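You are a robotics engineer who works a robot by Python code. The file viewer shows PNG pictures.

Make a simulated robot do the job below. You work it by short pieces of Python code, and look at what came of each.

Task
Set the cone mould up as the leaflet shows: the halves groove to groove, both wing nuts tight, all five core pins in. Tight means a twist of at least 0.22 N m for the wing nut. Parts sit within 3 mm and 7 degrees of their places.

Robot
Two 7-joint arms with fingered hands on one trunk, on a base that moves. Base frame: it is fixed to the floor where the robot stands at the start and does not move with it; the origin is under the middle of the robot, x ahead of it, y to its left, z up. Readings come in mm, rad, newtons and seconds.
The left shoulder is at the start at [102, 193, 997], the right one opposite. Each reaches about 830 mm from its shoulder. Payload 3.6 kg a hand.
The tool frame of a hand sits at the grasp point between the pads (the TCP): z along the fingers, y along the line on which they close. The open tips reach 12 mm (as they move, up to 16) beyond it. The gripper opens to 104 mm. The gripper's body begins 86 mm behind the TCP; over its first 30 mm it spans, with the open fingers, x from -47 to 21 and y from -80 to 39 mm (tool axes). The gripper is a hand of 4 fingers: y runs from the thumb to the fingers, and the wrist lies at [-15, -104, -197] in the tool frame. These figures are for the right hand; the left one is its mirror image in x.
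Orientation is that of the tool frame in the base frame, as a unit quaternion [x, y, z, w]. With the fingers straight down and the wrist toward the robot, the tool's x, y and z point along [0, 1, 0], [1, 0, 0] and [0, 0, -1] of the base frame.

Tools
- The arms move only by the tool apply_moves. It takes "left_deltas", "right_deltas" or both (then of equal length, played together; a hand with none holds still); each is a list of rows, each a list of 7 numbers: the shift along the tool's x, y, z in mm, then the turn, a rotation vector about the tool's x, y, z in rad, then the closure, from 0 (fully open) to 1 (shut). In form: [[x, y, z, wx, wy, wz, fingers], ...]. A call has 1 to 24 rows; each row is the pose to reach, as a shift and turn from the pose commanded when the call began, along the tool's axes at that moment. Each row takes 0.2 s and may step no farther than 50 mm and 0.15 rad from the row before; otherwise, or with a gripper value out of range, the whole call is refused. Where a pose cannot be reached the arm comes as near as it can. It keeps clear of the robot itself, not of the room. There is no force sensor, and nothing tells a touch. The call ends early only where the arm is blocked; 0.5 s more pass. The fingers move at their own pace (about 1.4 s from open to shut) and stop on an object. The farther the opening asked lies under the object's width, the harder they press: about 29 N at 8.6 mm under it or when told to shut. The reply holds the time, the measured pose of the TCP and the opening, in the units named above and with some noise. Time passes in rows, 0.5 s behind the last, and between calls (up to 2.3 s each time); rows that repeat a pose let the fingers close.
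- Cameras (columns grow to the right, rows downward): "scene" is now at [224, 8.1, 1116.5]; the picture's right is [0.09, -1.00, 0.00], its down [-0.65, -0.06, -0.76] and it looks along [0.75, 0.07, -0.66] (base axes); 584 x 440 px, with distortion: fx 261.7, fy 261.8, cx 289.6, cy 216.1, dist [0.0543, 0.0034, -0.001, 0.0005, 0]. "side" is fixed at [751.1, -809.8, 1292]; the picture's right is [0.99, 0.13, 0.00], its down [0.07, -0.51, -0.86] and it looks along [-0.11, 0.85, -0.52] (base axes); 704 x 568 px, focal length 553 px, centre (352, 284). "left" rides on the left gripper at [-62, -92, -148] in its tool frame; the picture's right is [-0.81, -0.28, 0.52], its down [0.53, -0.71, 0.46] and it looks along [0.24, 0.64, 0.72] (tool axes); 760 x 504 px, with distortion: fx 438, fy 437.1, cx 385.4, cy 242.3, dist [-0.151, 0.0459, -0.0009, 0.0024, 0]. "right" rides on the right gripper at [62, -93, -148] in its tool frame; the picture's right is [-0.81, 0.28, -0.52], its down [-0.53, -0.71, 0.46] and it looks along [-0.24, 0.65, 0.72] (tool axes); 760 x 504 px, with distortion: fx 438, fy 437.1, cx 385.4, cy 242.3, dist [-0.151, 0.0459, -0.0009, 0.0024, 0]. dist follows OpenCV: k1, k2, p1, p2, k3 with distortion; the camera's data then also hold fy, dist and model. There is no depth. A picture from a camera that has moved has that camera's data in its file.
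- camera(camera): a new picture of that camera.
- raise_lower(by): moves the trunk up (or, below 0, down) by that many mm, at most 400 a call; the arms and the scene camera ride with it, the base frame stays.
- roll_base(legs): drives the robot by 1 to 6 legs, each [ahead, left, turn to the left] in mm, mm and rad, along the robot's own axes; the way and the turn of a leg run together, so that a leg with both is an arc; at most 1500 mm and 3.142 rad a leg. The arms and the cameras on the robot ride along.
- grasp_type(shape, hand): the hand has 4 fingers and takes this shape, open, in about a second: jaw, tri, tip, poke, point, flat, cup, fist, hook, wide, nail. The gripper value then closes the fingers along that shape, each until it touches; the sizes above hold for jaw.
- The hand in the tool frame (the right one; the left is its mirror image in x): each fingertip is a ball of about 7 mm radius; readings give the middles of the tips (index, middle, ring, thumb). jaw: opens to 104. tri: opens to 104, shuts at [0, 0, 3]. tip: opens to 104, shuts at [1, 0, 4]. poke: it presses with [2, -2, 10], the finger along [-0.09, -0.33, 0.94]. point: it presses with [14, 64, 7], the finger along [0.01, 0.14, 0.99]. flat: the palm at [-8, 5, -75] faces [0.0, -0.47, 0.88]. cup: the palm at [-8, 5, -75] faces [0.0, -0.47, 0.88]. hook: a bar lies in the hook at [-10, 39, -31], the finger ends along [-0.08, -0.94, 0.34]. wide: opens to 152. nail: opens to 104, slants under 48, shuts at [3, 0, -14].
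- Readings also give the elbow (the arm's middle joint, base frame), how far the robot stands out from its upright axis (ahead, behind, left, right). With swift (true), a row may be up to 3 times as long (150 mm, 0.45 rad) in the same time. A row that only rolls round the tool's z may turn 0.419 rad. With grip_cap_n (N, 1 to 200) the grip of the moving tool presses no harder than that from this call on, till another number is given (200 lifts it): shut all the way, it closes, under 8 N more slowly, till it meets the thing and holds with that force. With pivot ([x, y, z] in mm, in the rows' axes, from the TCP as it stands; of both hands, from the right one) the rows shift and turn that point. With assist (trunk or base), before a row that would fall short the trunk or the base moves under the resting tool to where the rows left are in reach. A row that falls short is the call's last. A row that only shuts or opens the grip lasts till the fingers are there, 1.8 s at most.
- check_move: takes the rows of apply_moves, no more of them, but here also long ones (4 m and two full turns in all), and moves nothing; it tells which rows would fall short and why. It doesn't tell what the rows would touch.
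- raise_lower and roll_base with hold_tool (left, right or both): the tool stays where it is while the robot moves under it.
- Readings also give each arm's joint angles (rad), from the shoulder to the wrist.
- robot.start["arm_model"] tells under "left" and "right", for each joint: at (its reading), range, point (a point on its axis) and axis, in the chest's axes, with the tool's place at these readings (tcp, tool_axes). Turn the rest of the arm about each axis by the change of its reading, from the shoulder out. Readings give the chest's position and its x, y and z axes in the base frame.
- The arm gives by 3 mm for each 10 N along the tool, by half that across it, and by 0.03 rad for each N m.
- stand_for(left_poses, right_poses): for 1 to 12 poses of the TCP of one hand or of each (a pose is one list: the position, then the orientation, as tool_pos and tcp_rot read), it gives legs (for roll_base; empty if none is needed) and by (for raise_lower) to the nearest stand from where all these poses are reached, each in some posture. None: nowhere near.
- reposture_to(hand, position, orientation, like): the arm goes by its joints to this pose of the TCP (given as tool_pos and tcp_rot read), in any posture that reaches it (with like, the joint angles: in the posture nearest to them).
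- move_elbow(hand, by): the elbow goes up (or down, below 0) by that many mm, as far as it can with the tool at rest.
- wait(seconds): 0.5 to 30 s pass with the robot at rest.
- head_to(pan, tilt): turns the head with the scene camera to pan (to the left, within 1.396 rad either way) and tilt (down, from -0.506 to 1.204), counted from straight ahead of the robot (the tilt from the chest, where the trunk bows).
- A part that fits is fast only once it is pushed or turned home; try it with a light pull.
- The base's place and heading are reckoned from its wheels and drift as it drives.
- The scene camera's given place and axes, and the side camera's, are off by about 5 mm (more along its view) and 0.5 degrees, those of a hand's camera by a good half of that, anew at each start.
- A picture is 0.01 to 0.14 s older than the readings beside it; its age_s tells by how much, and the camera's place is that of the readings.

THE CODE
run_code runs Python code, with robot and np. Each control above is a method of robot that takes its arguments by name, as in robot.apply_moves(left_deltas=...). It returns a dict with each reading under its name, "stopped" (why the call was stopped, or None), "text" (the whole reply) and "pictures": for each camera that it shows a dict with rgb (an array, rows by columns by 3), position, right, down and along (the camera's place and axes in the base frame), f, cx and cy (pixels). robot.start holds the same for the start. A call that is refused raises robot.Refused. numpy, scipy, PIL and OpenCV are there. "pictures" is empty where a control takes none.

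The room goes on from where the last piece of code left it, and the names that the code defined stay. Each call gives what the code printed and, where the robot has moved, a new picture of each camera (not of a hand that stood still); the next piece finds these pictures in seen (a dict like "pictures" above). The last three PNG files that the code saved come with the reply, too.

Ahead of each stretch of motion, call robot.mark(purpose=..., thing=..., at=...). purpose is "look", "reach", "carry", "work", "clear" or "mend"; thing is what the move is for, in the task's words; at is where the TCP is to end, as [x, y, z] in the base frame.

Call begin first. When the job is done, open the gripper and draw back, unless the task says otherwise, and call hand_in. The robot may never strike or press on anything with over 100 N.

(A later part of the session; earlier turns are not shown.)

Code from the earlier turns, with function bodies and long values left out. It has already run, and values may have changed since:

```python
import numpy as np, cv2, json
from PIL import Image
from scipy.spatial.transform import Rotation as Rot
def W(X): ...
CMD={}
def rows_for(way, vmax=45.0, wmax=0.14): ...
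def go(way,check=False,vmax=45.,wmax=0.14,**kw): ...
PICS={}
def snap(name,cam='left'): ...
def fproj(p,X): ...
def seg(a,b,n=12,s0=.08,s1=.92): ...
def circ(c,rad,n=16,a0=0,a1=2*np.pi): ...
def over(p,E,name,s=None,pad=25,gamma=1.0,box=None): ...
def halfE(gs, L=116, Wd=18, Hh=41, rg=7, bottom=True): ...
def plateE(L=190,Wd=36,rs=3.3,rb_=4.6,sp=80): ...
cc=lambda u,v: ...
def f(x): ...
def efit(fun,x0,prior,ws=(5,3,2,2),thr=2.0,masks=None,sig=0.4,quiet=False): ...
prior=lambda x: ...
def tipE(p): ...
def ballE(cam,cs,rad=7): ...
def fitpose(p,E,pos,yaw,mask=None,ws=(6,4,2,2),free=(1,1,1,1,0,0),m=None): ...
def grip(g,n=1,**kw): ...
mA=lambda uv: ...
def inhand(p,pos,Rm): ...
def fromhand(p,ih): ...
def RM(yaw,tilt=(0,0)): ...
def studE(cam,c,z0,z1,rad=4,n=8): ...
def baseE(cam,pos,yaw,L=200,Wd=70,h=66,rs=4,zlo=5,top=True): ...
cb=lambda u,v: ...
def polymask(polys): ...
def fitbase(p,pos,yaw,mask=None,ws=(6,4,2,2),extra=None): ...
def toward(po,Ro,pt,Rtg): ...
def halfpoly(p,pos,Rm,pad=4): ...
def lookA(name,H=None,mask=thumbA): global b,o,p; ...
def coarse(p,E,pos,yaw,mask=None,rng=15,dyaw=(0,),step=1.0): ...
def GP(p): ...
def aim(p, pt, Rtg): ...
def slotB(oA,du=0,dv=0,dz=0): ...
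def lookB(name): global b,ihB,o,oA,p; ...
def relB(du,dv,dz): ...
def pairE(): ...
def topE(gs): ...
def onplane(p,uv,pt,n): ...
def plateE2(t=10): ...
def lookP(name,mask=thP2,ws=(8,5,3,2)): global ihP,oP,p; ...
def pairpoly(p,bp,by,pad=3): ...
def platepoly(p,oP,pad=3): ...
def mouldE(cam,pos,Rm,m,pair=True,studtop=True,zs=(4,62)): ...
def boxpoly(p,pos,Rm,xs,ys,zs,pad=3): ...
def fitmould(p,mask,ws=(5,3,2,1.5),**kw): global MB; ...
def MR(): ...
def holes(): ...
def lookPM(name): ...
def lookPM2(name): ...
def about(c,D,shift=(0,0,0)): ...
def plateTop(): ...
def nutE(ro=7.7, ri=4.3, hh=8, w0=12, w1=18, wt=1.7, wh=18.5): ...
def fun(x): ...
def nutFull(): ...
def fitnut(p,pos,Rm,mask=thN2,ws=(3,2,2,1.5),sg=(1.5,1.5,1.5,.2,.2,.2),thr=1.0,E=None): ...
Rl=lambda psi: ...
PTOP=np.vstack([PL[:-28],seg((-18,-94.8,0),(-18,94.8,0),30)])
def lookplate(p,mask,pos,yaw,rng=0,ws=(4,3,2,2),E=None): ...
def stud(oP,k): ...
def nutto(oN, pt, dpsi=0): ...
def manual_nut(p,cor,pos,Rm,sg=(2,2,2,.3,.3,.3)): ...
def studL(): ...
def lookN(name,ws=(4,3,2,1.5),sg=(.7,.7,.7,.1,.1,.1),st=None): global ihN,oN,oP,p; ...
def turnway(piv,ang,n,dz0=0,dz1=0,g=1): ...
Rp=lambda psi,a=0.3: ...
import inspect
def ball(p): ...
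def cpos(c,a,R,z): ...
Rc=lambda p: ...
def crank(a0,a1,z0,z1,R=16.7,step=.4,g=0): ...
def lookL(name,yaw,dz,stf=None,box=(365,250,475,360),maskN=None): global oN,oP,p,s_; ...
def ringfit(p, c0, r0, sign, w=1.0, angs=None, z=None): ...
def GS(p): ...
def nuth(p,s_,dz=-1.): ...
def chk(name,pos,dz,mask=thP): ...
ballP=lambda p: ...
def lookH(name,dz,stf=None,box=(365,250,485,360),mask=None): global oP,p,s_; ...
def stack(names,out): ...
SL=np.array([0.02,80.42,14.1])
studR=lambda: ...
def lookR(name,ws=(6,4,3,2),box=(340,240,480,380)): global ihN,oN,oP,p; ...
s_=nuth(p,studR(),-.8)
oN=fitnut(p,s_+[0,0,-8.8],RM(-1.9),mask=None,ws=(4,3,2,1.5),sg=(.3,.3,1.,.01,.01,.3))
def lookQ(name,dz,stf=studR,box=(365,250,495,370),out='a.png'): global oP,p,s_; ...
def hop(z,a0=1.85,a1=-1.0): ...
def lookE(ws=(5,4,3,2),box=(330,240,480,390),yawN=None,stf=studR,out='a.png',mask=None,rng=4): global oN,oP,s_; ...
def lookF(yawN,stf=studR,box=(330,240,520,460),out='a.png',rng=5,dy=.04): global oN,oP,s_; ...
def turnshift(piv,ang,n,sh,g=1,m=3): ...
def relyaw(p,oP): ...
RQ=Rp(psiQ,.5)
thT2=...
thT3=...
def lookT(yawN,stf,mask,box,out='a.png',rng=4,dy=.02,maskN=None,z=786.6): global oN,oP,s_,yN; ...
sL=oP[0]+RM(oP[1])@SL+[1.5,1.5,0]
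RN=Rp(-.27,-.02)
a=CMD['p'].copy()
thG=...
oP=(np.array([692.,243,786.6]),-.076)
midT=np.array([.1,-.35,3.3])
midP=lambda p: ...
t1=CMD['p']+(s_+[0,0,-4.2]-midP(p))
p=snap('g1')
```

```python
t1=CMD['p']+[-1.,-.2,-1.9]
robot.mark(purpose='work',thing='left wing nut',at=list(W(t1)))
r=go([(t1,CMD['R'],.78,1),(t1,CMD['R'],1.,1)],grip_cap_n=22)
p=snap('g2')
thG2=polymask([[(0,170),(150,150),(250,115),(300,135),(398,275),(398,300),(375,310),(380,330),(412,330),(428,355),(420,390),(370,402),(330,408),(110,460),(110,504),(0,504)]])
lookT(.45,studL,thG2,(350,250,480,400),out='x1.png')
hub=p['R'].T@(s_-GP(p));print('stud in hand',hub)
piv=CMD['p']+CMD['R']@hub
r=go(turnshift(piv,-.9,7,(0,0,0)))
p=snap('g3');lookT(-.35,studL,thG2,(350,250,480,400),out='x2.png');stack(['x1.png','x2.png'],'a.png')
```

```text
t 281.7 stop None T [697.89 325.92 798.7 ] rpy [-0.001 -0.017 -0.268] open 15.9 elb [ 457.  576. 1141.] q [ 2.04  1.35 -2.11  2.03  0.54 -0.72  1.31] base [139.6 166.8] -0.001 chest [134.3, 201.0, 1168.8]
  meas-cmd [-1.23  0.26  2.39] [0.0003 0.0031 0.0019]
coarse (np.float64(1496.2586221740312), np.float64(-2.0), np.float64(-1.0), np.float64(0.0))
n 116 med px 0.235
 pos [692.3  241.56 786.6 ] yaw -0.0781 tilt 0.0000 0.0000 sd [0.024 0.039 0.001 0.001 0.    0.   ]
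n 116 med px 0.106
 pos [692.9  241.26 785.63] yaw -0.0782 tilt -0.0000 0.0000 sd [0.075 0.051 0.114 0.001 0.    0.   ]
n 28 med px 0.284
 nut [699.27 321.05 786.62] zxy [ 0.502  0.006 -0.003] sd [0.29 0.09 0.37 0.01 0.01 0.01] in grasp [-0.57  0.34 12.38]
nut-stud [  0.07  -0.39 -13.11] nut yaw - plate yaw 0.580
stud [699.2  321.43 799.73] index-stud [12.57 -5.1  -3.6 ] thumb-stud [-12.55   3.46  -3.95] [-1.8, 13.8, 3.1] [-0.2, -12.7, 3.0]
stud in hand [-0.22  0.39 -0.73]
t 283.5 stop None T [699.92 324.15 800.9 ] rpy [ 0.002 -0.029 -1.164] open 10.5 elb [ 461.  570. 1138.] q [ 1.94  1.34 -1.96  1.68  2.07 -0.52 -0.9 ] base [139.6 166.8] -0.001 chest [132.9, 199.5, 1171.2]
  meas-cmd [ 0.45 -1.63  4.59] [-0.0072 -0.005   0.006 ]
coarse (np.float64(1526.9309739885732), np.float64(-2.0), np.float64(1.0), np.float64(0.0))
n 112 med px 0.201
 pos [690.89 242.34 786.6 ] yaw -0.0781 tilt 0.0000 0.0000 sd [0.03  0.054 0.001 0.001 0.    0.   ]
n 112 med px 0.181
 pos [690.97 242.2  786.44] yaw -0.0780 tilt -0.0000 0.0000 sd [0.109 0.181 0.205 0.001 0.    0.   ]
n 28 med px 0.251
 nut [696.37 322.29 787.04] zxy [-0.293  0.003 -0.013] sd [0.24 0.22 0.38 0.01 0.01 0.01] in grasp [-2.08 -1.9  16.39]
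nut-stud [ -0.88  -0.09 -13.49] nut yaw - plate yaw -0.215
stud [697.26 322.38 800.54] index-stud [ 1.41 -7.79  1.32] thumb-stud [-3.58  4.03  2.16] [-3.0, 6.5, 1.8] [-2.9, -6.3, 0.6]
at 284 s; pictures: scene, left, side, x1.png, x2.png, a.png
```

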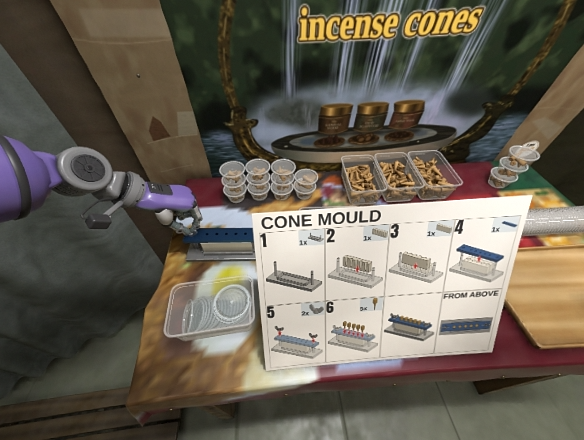

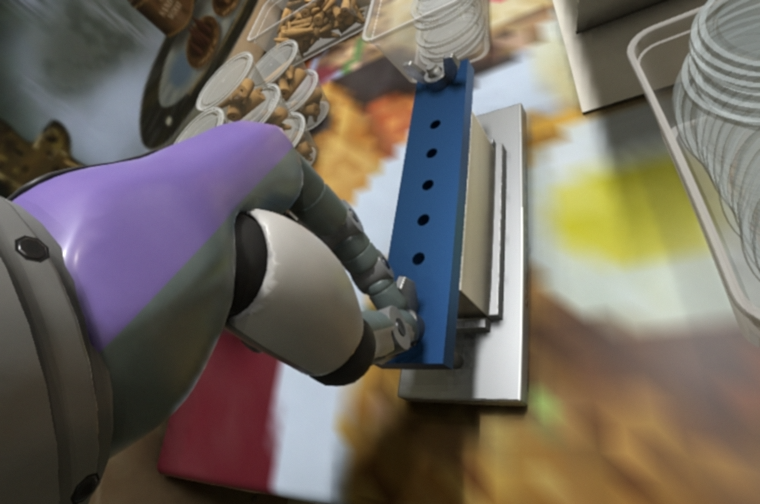

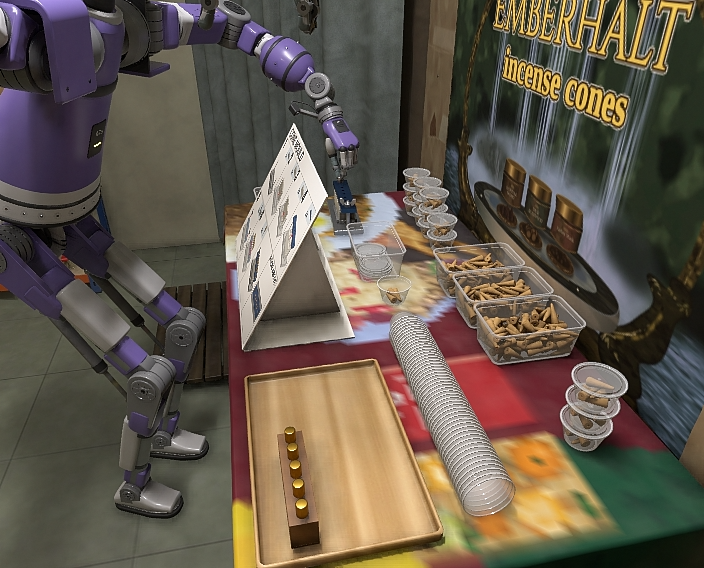

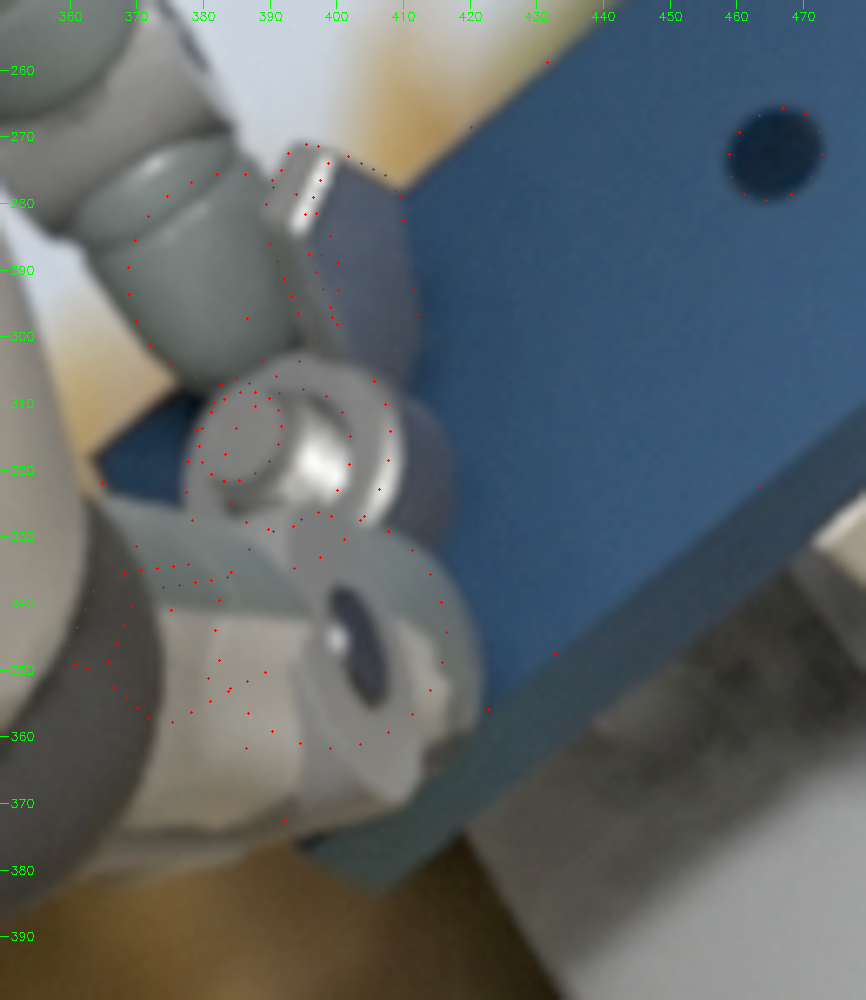

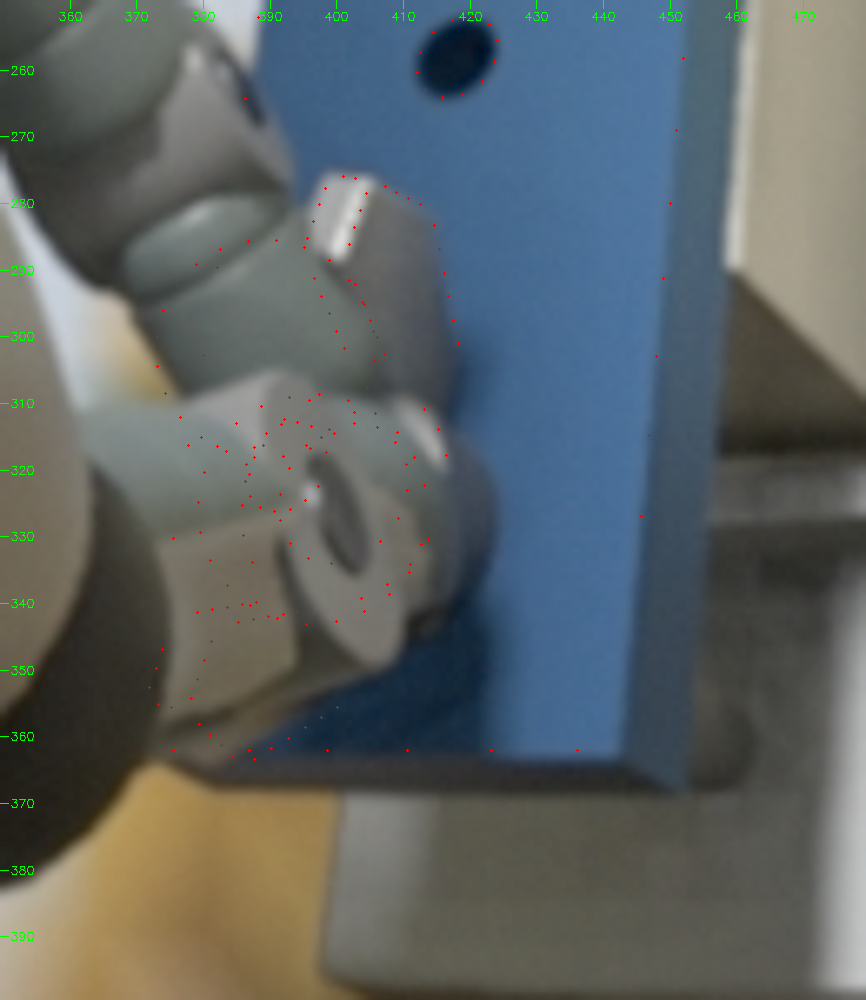

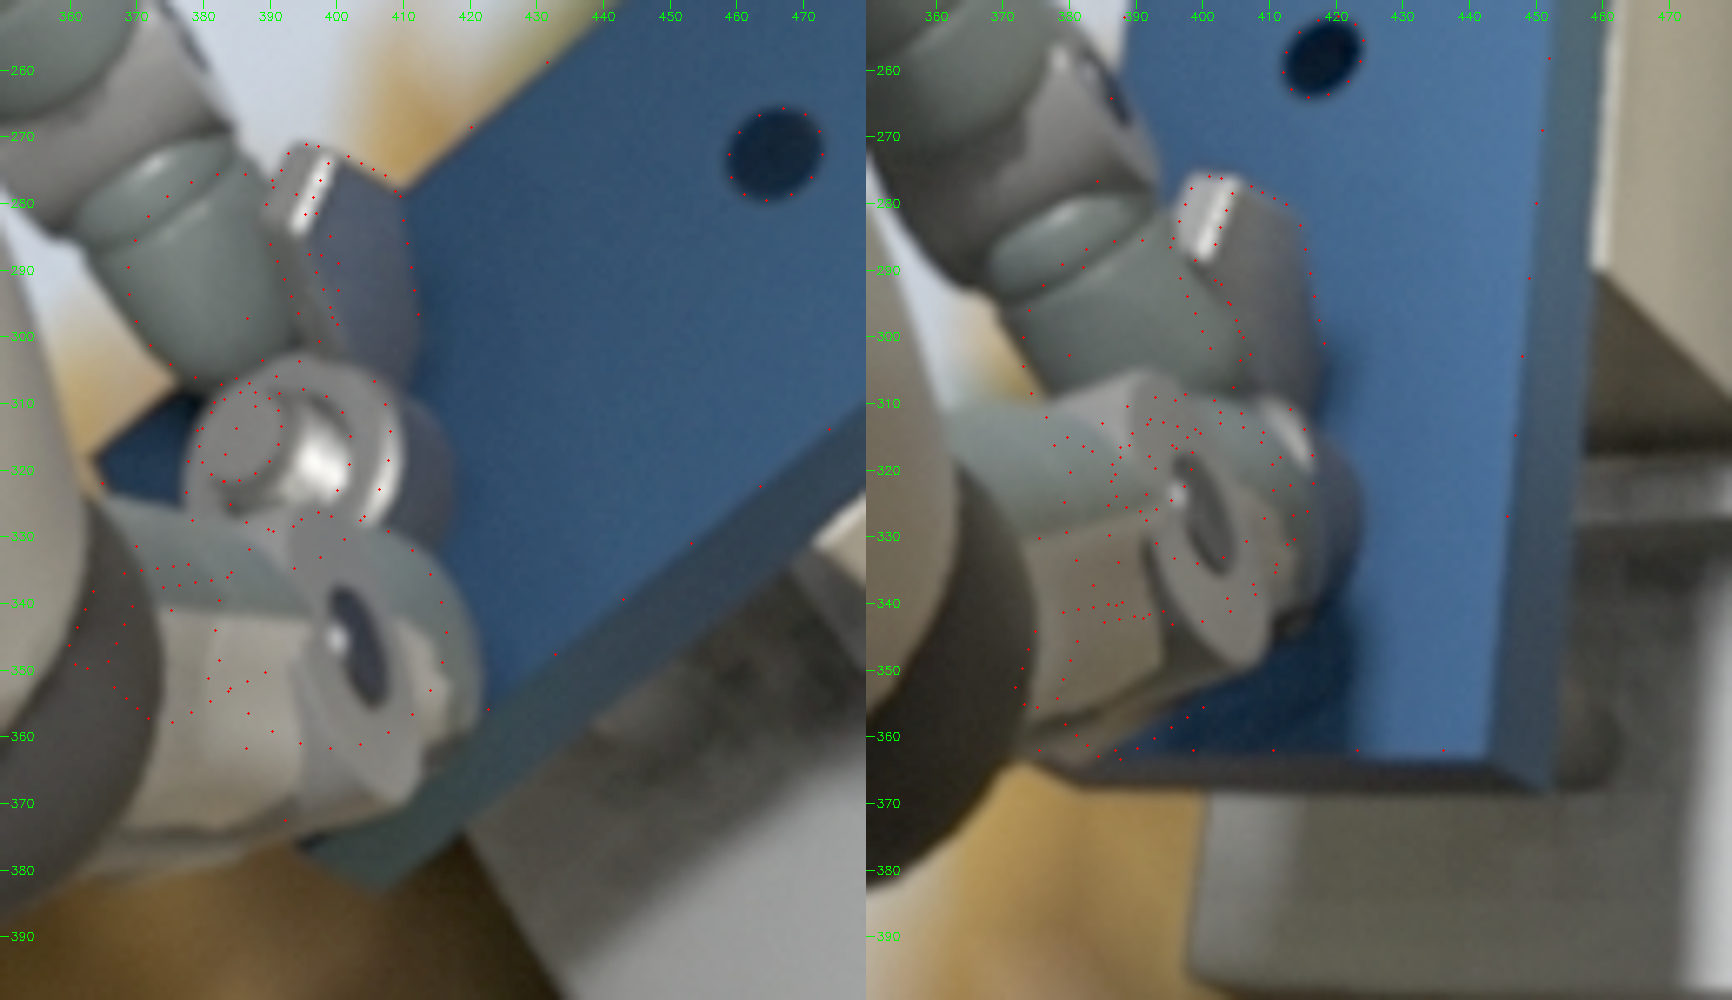

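```python
c=CMD['p']+[0,0,1.2]
r=go([(c,CMD['R'],.81,1)])
p=snap('g4');lookT(-.29,studL,thG,(350,250,480,400),out='x1.png')
d=s_+[0,0,-3.2]-midP(p);print(d)
piv=CMD['p']+CMD['R']@midT
r=go(turnshift(piv,-1.0,8,d*[1,1,.7],g=.81,m=2));piv=piv+d*[1,1,.7]
p=snap('g5');lookT(-1.05,studL,thG,(350,250,480,400),out='x2.png');stack(['x1.png','x2.png'],'a.png')
```

```text
t 284.2 stop None T [699.43 323.05 800.1 ] rpy [ 0.001 -0.026 -1.17 ] open 17.2 elb [ 461.  570. 1139.] q [ 1.94  1.34 -1.96  1.68  2.06 -0.52 -0.89] base [139.7  166.77] -0.003 chest [133.4, 199.5, 1170.4]
  meas-cmd [-0.04 -2.73  2.59] [-0.0052 -0.003  -0.0003]
coarse (np.float64(1536.8585575137597), np.float64(1.0), np.float64(-1.0), np.float64(0.0))
n 111 med px 0.158
 pos [692.17 241.94 786.6 ] yaw -0.0792 tilt -0.0000 0.0000 sd [0.03  0.054 0.001 0.001 0.    0.   ]
n 112 med px 0.213
 pos [691.91 242.36 787.1 ] yaw -0.0795 tilt -0.0000 0.0000 sd [0.109 0.177 0.203 0.001 0.    0.   ]
n 43 med px 0.315
 nut [698.29 322.2  788.29] zxy [-0.357  0.005 -0.005] sd [0.21 0.18 0.35 0.01 0.01 0.01] in grasp [ 0.07 -2.69 15.41]
nut-stud [ -0.03  -0.32 -12.92] nut yaw - plate yaw -0.278
stud [698.32 322.52 801.2 ] index-stud [  4.49 -13.75   1.06] thumb-stud [-3.95  3.87  1.66] [-1.0, 11.8, 1.8] [-1.9, -7.7, 0.7]
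[-0.78  2.18 -2.45]
t 286.3 stop None T [697.63 327.92 797.7 ] rpy [ 0.001 -0.024 -2.174] open 20.6 elb [ 526.  502. 1114.] q [ 1.86  1.02 -1.84  1.16  2.35 -1.3  -1.96] base [139.6 166.8] -0.001 chest [133.6, 199.7, 1170.4]
  meas-cmd [-0.79 -0.16  1.9 ] [-0.004   0.0013 -0.0036]
coarse (np.float64(85.64148111350892), np.float64(-4.0), np.float64(1.0), np.float64(0.02))
n 8 med px 0.069
 pos [687.84 244.19 786.6 ] yaw -0.0514 tilt 0.0000 -0.0000 sd [0.782 0.113 0.001 0.011 0.    0.   ]
n 8 med px 0.074
 pos [687.85 244.2  786.6 ] yaw -0.0512 tilt 0.0000 -0.0000 sd [ 2.907 10.761 16.625  0.011  0.     0.   ]
n 32 med px 0.567
 nut [691.96 324.42 788.1 ] zxy [-0.999  0.002 -0.001] sd [0.07 0.31 0.38 0.01 0.01 0.01] in grasp [-2.35  2.36 10.86]
nut-stud [ -0.03  -0.09 -12.6 ] nut yaw - plate yaw -0.948
stud [691.99 324.51 800.7 ] index-stud [ -5.91 -13.83  -5.08] thumb-stud [13.77 17.06 -5.06] [0.6, 17.2, 3.7] [-0.7, -19.4, 2.8]
at 286 s; pictures: scene, left, side, x1.png, x2.png, a.png
```

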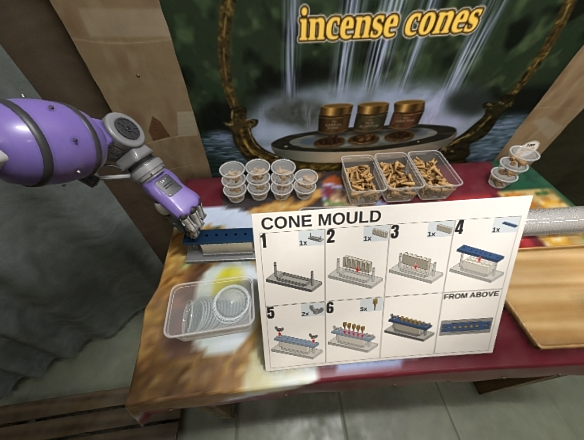

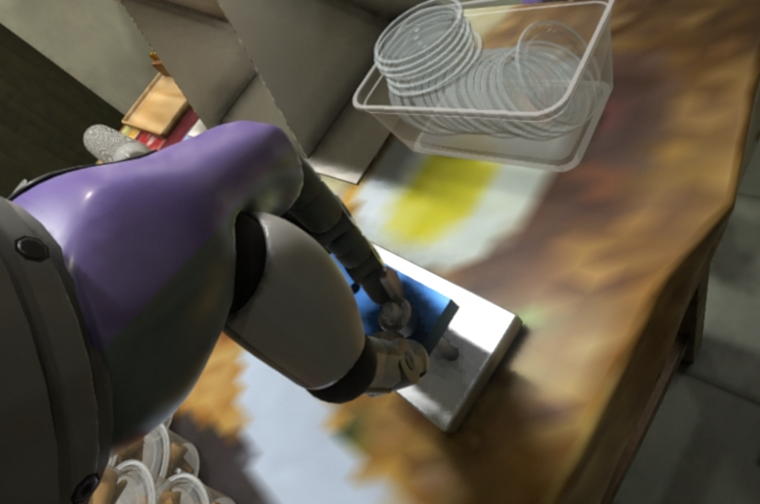

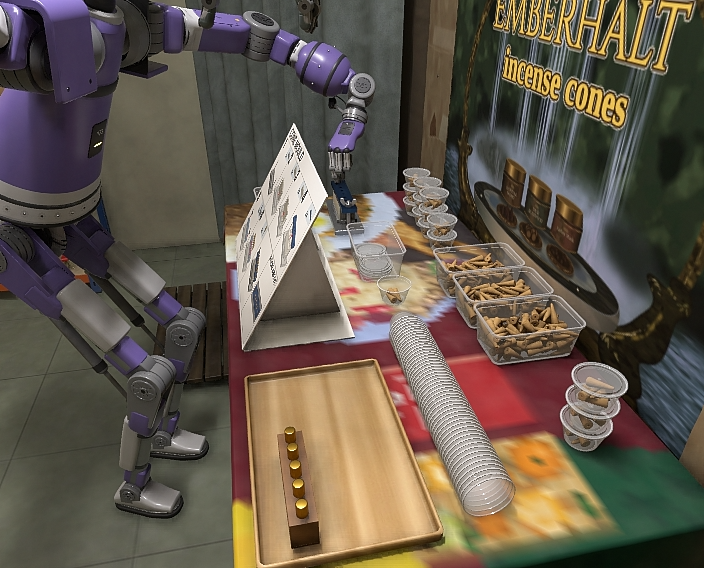

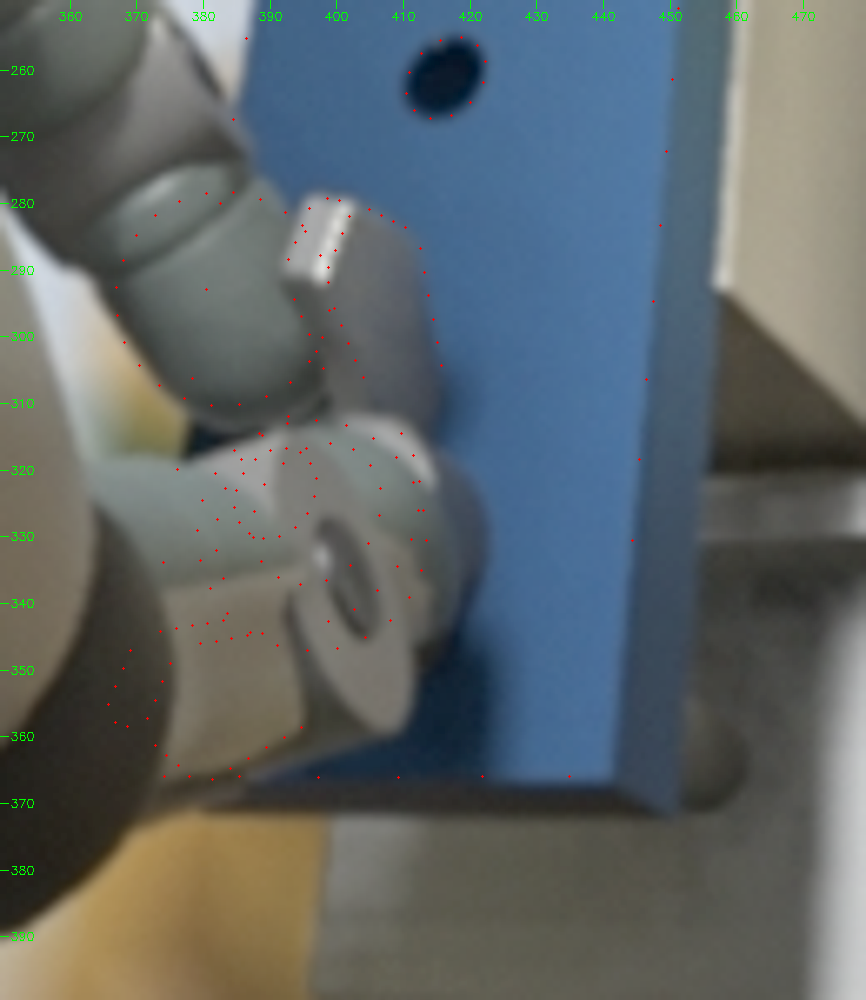

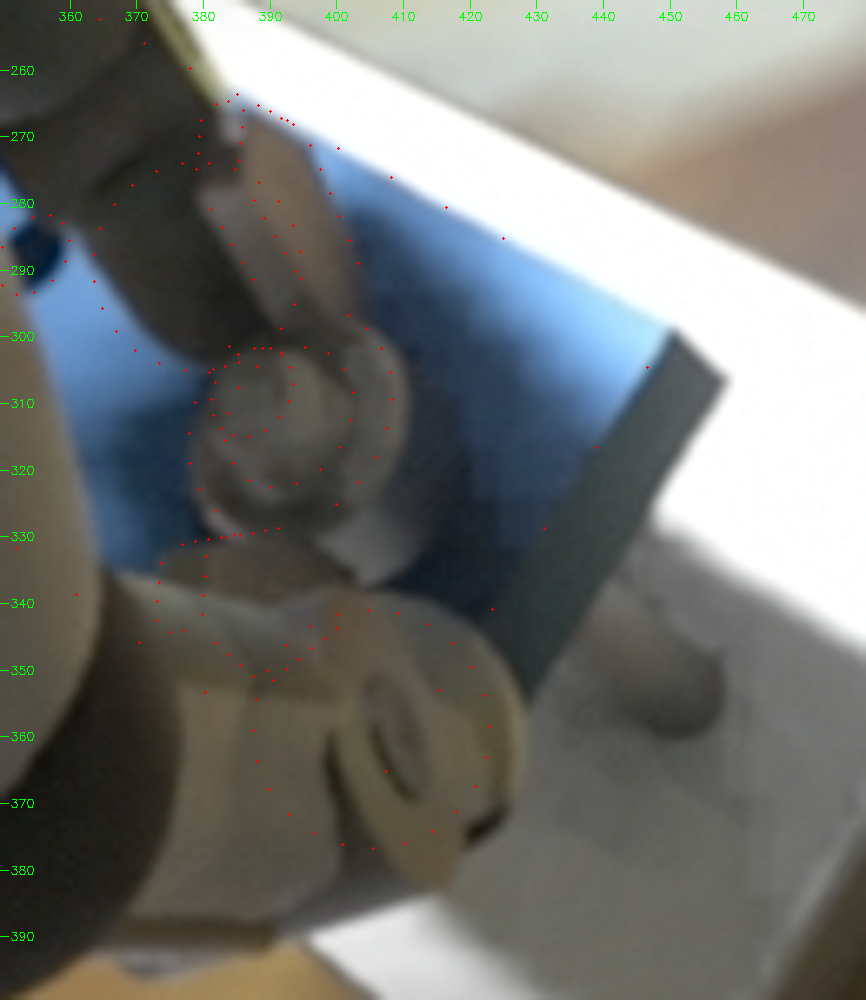

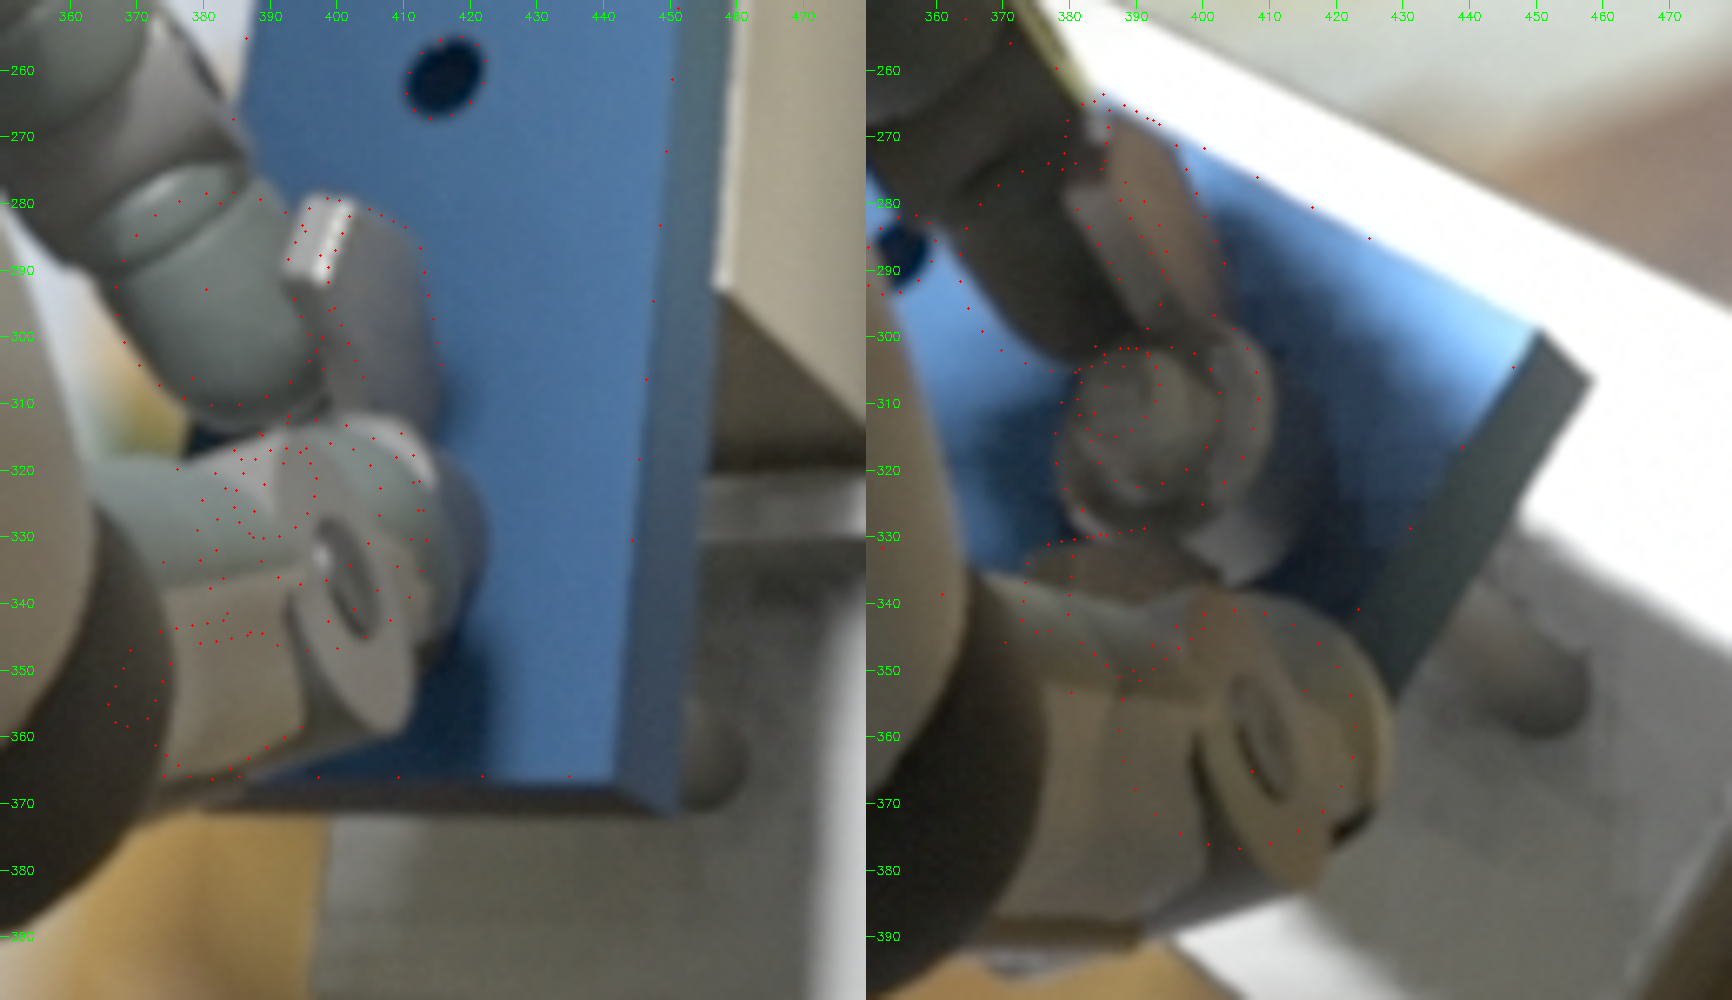

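```python
def lookU(yawN,mask,box=(350,250,480,400),out='a.png',rng=5):
    global oP,oN,s_,yN
    pos,yaw=coarse(p,PTOP,np.r_[oP[0][:2],786.6],-.079,mask,rng=rng,dyaw=(0,))
    oP=fitpose(p,PTOP,pos,-.079,mask=mask,ws=(3,2,2),free=(1,1,0,0,0,0));s_=studL()
    oN=fitnut(p,s_+[0,0,-12.8],RM(yawN),mask=mask,ws=(5,4,3,2,1.5),sg=(.5,.5,.5,.01,.01,.3));yN=Rot.from_matrix(oN[1]).as_euler('zxy')[0]
    tp=np.array(p['tips']);tips=[GP(p)+p['R']@tp[i] for i in (0,3)]
    print('nut-stud',oN[0]-s_,'nut yaw - plate yaw %.3f'%(yN-oP[1]))
    print('stud',s_,'index-stud',tips[0]-s_,'thumb-stud',tips[1]-s_,p['tips'][0],p['tips'][3])
    over(p,np.vstack([circ(s_,3.,16),oP[3][0][1],oN[2],ballE(p,tips)]),out,gamma=.7,box=box)
oP=(np.array([690,243,786.6]),-.079);lookU(-1.0,thG,out='x1.png')
d=s_+[0,0,-3.5]-midP(p);print(d)
way=turnshift(piv,-.62,5,d*.8,g=.81,m=2)
txt=robot.check_move(left_deltas=rows_for(way)[0])['text'];print(txt)
if 'every row is in reach' in txt:
    r=go(way);piv=piv+d*.8
    p=snap('g6');lookU(-1.5,thG,out='x2.png');stack(['x1.png','x2.png'],'a.png');print([l for l in r['text'].split('\n') if 'allow' in l])
```

```text
coarse (np.float64(105.14039130019415), np.float64(-5.0), np.float64(1.0), 0)
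n 8 med px 0.435
 pos [685.9  243.94 786.6 ] yaw -0.0790 tilt 0.0000 0.0000 sd [0.112 0.149 0.001 0.    0.    0.   ]
n 33 med px 0.586
 nut [691.97 324.26 787.92] zxy [-1.002  0.    -0.002] sd [0.07 0.31 0.38 0.01 0.01 0.01] in grasp [-2.26  2.49 11.04]
nut-stud [ -0.3    0.16 -12.78] nut yaw - plate yaw -0.923
stud [692.27 324.1  800.7 ] index-stud [ -6.19 -13.43  -5.08] thumb-stud [13.5  17.47 -5.07] [0.6, 17.2, 3.7] [-0.7, -19.4, 2.8]
[-3.35 -1.32  1.61]
every row is in reach
left fingertips at the last pose, as now bent (base frame): [[534.0, 526.0, 794.0], [557.0, 535.0, 845.0], [570.0, 524.0, 854.0], [562.0, 551.0, 794.0]]
t 287.9 stop None T [694.77 327.01 798.4 ] rpy [ 0.003 -0.025 -2.787] open 19.5 elb [ 553.  446. 1112.] q [ 1.88  0.83 -1.86  0.98  2.19 -1.62 -2.4 ] base [139.64 166.89] -0.001 chest [133.5, 199.9, 1169.9]
  meas-cmd [-0.91 -0.19  1.32] [-0.0046  0.0038  0.0033]
coarse (np.float64(94.4265364704793), np.float64(-1.0), np.float64(5.0), 0)
n 7 med px 0.467
 pos [684.53 249.51 786.6 ] yaw -0.0790 tilt 0.0000 0.0000 sd [0.174 0.131 0.001 0.    0.    0.   ]
n 34 med px 0.519
 nut [690.68 329.33 788.22] zxy [-1.35  -0.001  0.004] sd [0.2  0.23 0.4  0.01 0.01 0.01] in grasp [-4.51 -1.18 11.46]
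nut-stud [ -0.22  -0.34 -12.48] nut yaw - plate yaw -1.271
stud [690.9  329.68 800.7 ] index-stud [-16.56 -10.97  -5.43] thumb-stud [16.68  3.38 -4.05] [-0.2, 18.0, 4.9] [-2.1, -18.1, 2.6]
["left joints allow a turn about the tool's z of: [0.873, -1.745]"]
at 288 s; pictures: scene, left, side, x1.png, x2.png, a.png
```

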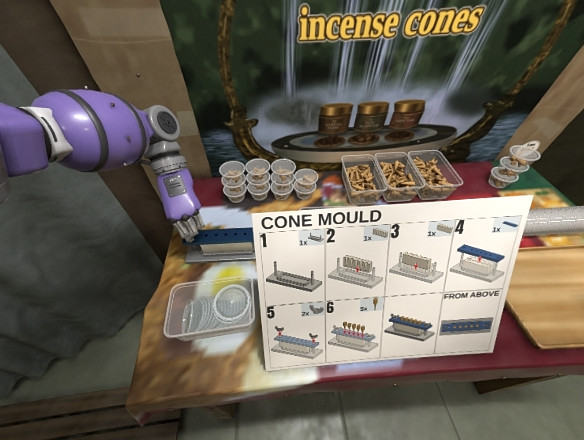

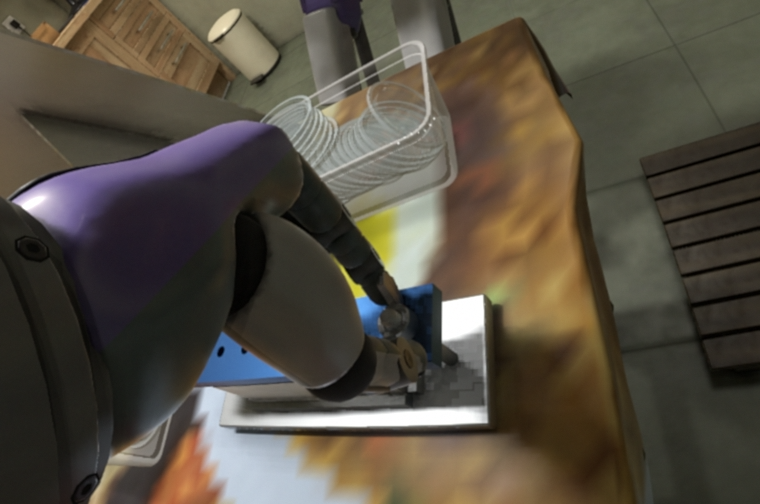

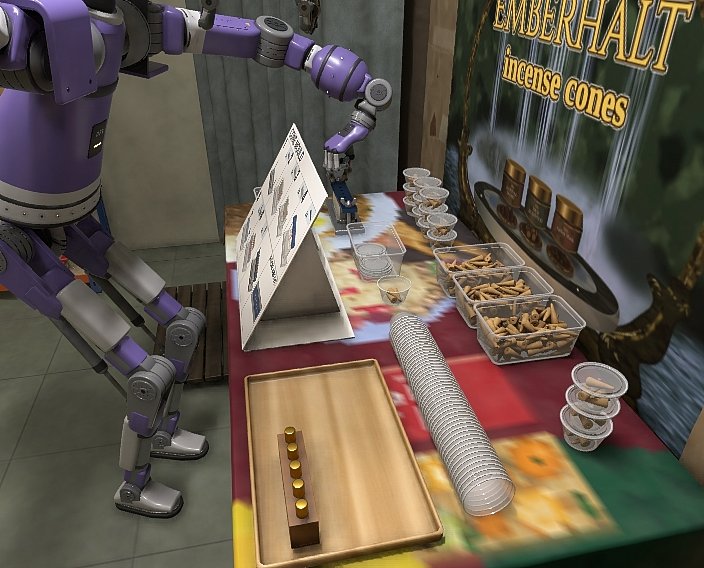

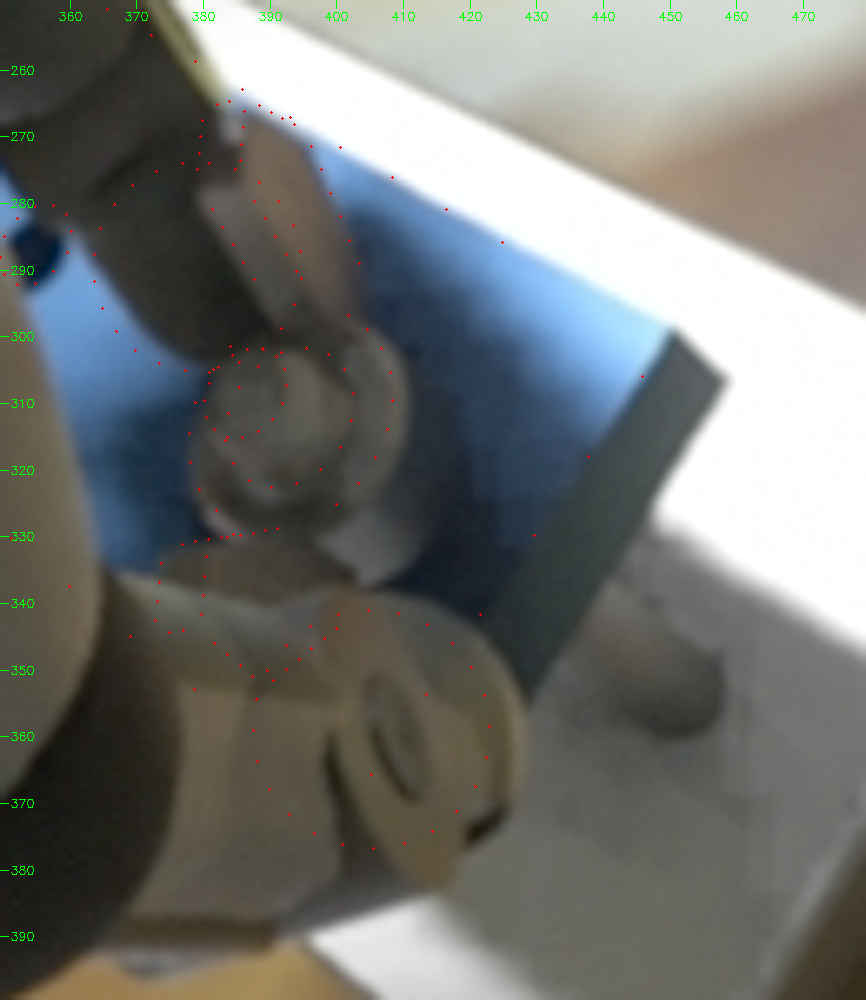

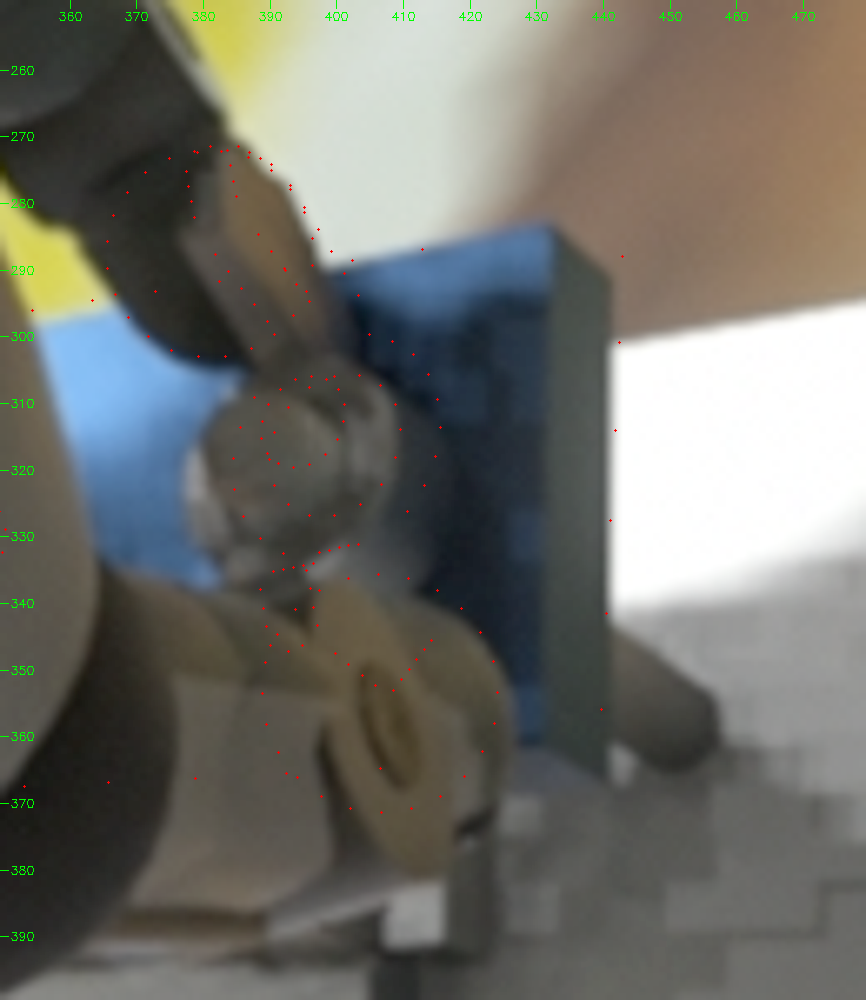

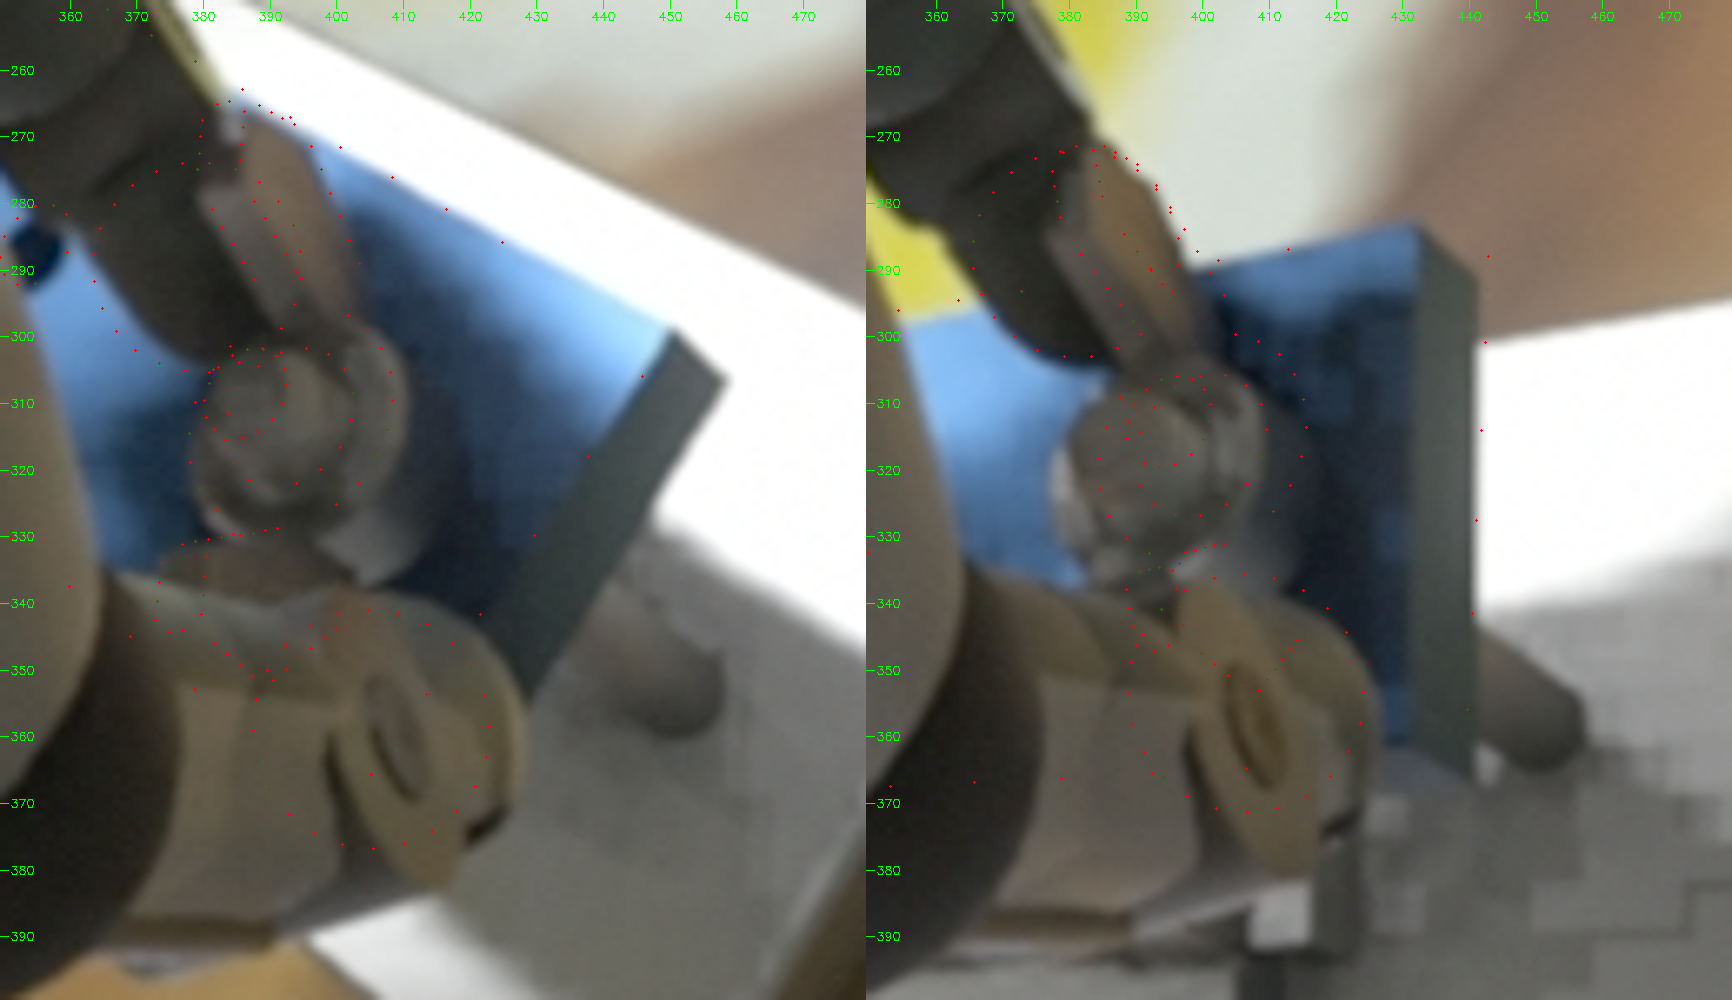

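```python
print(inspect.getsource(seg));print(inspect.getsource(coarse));print(PTOP[:,:3].min(0),PTOP[:,:3].max(0))
def plateE(p,pos,yaw,th=9.4):
    c=RM(yaw).T@(p['position']-pos);E=[PTOP]
    xs=PTOP[:,0].max();ys=PTOP[:,1].max()
    def sg(a,b,n): 
        a=np.array(a,float);b=np.array(b,float);d=(b-a)/np.linalg.norm(b-a);return np.array([np.r_[a+(b-a)*(i+.5)/n,d] for i in range(n)])
    for s in(1,-1):
        if s*c[0]>xs+25: E.append(sg((s*xs,-ys,-th),(s*xs,ys,-th),24))
        if s*c[1]>ys+25: E.append(sg((-xs,s*ys,-th),(xs,s*ys,-th),8))
        E.append(sg((-xs,s*ys,0),(xs,s*ys,0),8))
        E.append(sg((s*xs,ys-30,0),(s*xs,ys,0),8));E.append(sg((s*xs,-ys+30,0),(s*xs,-ys,0),8))
    return np.vstack(E)
def lookU(yawN,mask,box=(350,250,480,400),out='a.png',rng=6,stf=studL,dyaw=(-.02,0,.02)):
    global oP,oN,s_,yN
    E=plateE(p,oP[0],oP[1])
    pos,yaw=coarse(p,E,np.r_[oP[0][:2],786.6],oP[1],mask,rng=rng,dyaw=dyaw)
    oP=fitpose(p,E,pos,yaw,mask=mask,ws=(3,2,2),free=(1,1,0,1,0,0));s_=stf()
    oN=fitnut(p,s_+[0,0,-12.8],RM(yawN),mask=mask,ws=(5,4,3,2,1.5),sg=(.5,.5,.5,.01,.01,.3));yN=Rot.from_matrix(oN[1]).as_euler('zxy')[0]
    tp=np.array(p['tips']);tips=[GP(p)+p['R']@tp[i] for i in (0,3)]
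    print('nut-stud',oN[0]-s_,'nut yaw - plate yaw %.3f'%(yN-oP[1]))
    print('stud',s_,'index-stud',tips[0]-s_,'thumb-stud',tips[1]-s_,p['tips'][0],p['tips'][3])
    over(p,np.vstack([circ(s_,3.,16),oP[3][0][1],oN[2],ballE(p,tips)]),out,gamma=.7,box=box)
thG3=polymask([[(0,170),(150,150),(250,115),(300,135),(380,265),(378,285),(388,303),(365,305),(350,290),(366,335),(410,335),(430,355),(420,390),(370,398),(330,405),(300,385),(225,325),(110,460),(110,504),(0,504)]])
oP=(np.array([687,245,786.6]),-.079);lookU(-1.6,thG3,box=(180,250,500,440))
ps=snap('g6s','side')
Image.fromarray(np.hstack([PICS['f0s']['rgb'][165:240,322:378],ps['rgb'][165:240,322:378]])).resize((1120,750),Image.BICUBIC).save('b.png')
```

```text
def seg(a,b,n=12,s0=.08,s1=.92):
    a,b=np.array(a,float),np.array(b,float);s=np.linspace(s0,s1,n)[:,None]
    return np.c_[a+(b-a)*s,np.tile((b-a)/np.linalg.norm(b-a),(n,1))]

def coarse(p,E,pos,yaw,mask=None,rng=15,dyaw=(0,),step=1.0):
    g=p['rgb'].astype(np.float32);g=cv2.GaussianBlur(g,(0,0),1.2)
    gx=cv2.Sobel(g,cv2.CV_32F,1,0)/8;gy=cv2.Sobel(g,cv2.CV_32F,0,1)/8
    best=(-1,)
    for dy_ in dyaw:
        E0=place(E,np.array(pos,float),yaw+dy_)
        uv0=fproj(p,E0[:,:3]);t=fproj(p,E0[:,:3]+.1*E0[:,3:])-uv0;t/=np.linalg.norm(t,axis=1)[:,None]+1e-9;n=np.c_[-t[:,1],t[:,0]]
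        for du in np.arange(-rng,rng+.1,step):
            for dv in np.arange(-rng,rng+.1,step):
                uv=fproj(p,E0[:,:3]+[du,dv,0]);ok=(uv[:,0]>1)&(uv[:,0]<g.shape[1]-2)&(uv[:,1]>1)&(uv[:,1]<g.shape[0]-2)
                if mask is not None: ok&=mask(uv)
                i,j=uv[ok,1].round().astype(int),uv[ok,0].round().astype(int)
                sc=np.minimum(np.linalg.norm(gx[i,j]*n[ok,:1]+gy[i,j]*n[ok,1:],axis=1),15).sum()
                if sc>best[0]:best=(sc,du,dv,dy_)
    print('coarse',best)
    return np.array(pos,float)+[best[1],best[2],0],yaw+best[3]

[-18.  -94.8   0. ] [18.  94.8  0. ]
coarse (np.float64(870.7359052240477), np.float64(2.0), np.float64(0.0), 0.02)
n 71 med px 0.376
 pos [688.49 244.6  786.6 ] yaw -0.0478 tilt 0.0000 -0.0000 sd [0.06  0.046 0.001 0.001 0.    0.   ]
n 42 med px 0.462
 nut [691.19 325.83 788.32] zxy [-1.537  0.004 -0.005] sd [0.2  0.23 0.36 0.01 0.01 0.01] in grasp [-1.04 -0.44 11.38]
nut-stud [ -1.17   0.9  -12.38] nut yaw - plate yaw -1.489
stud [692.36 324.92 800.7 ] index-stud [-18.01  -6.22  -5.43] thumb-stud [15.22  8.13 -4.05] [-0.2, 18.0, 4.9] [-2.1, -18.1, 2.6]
at 288 s; pictures: a.png, b.png
```

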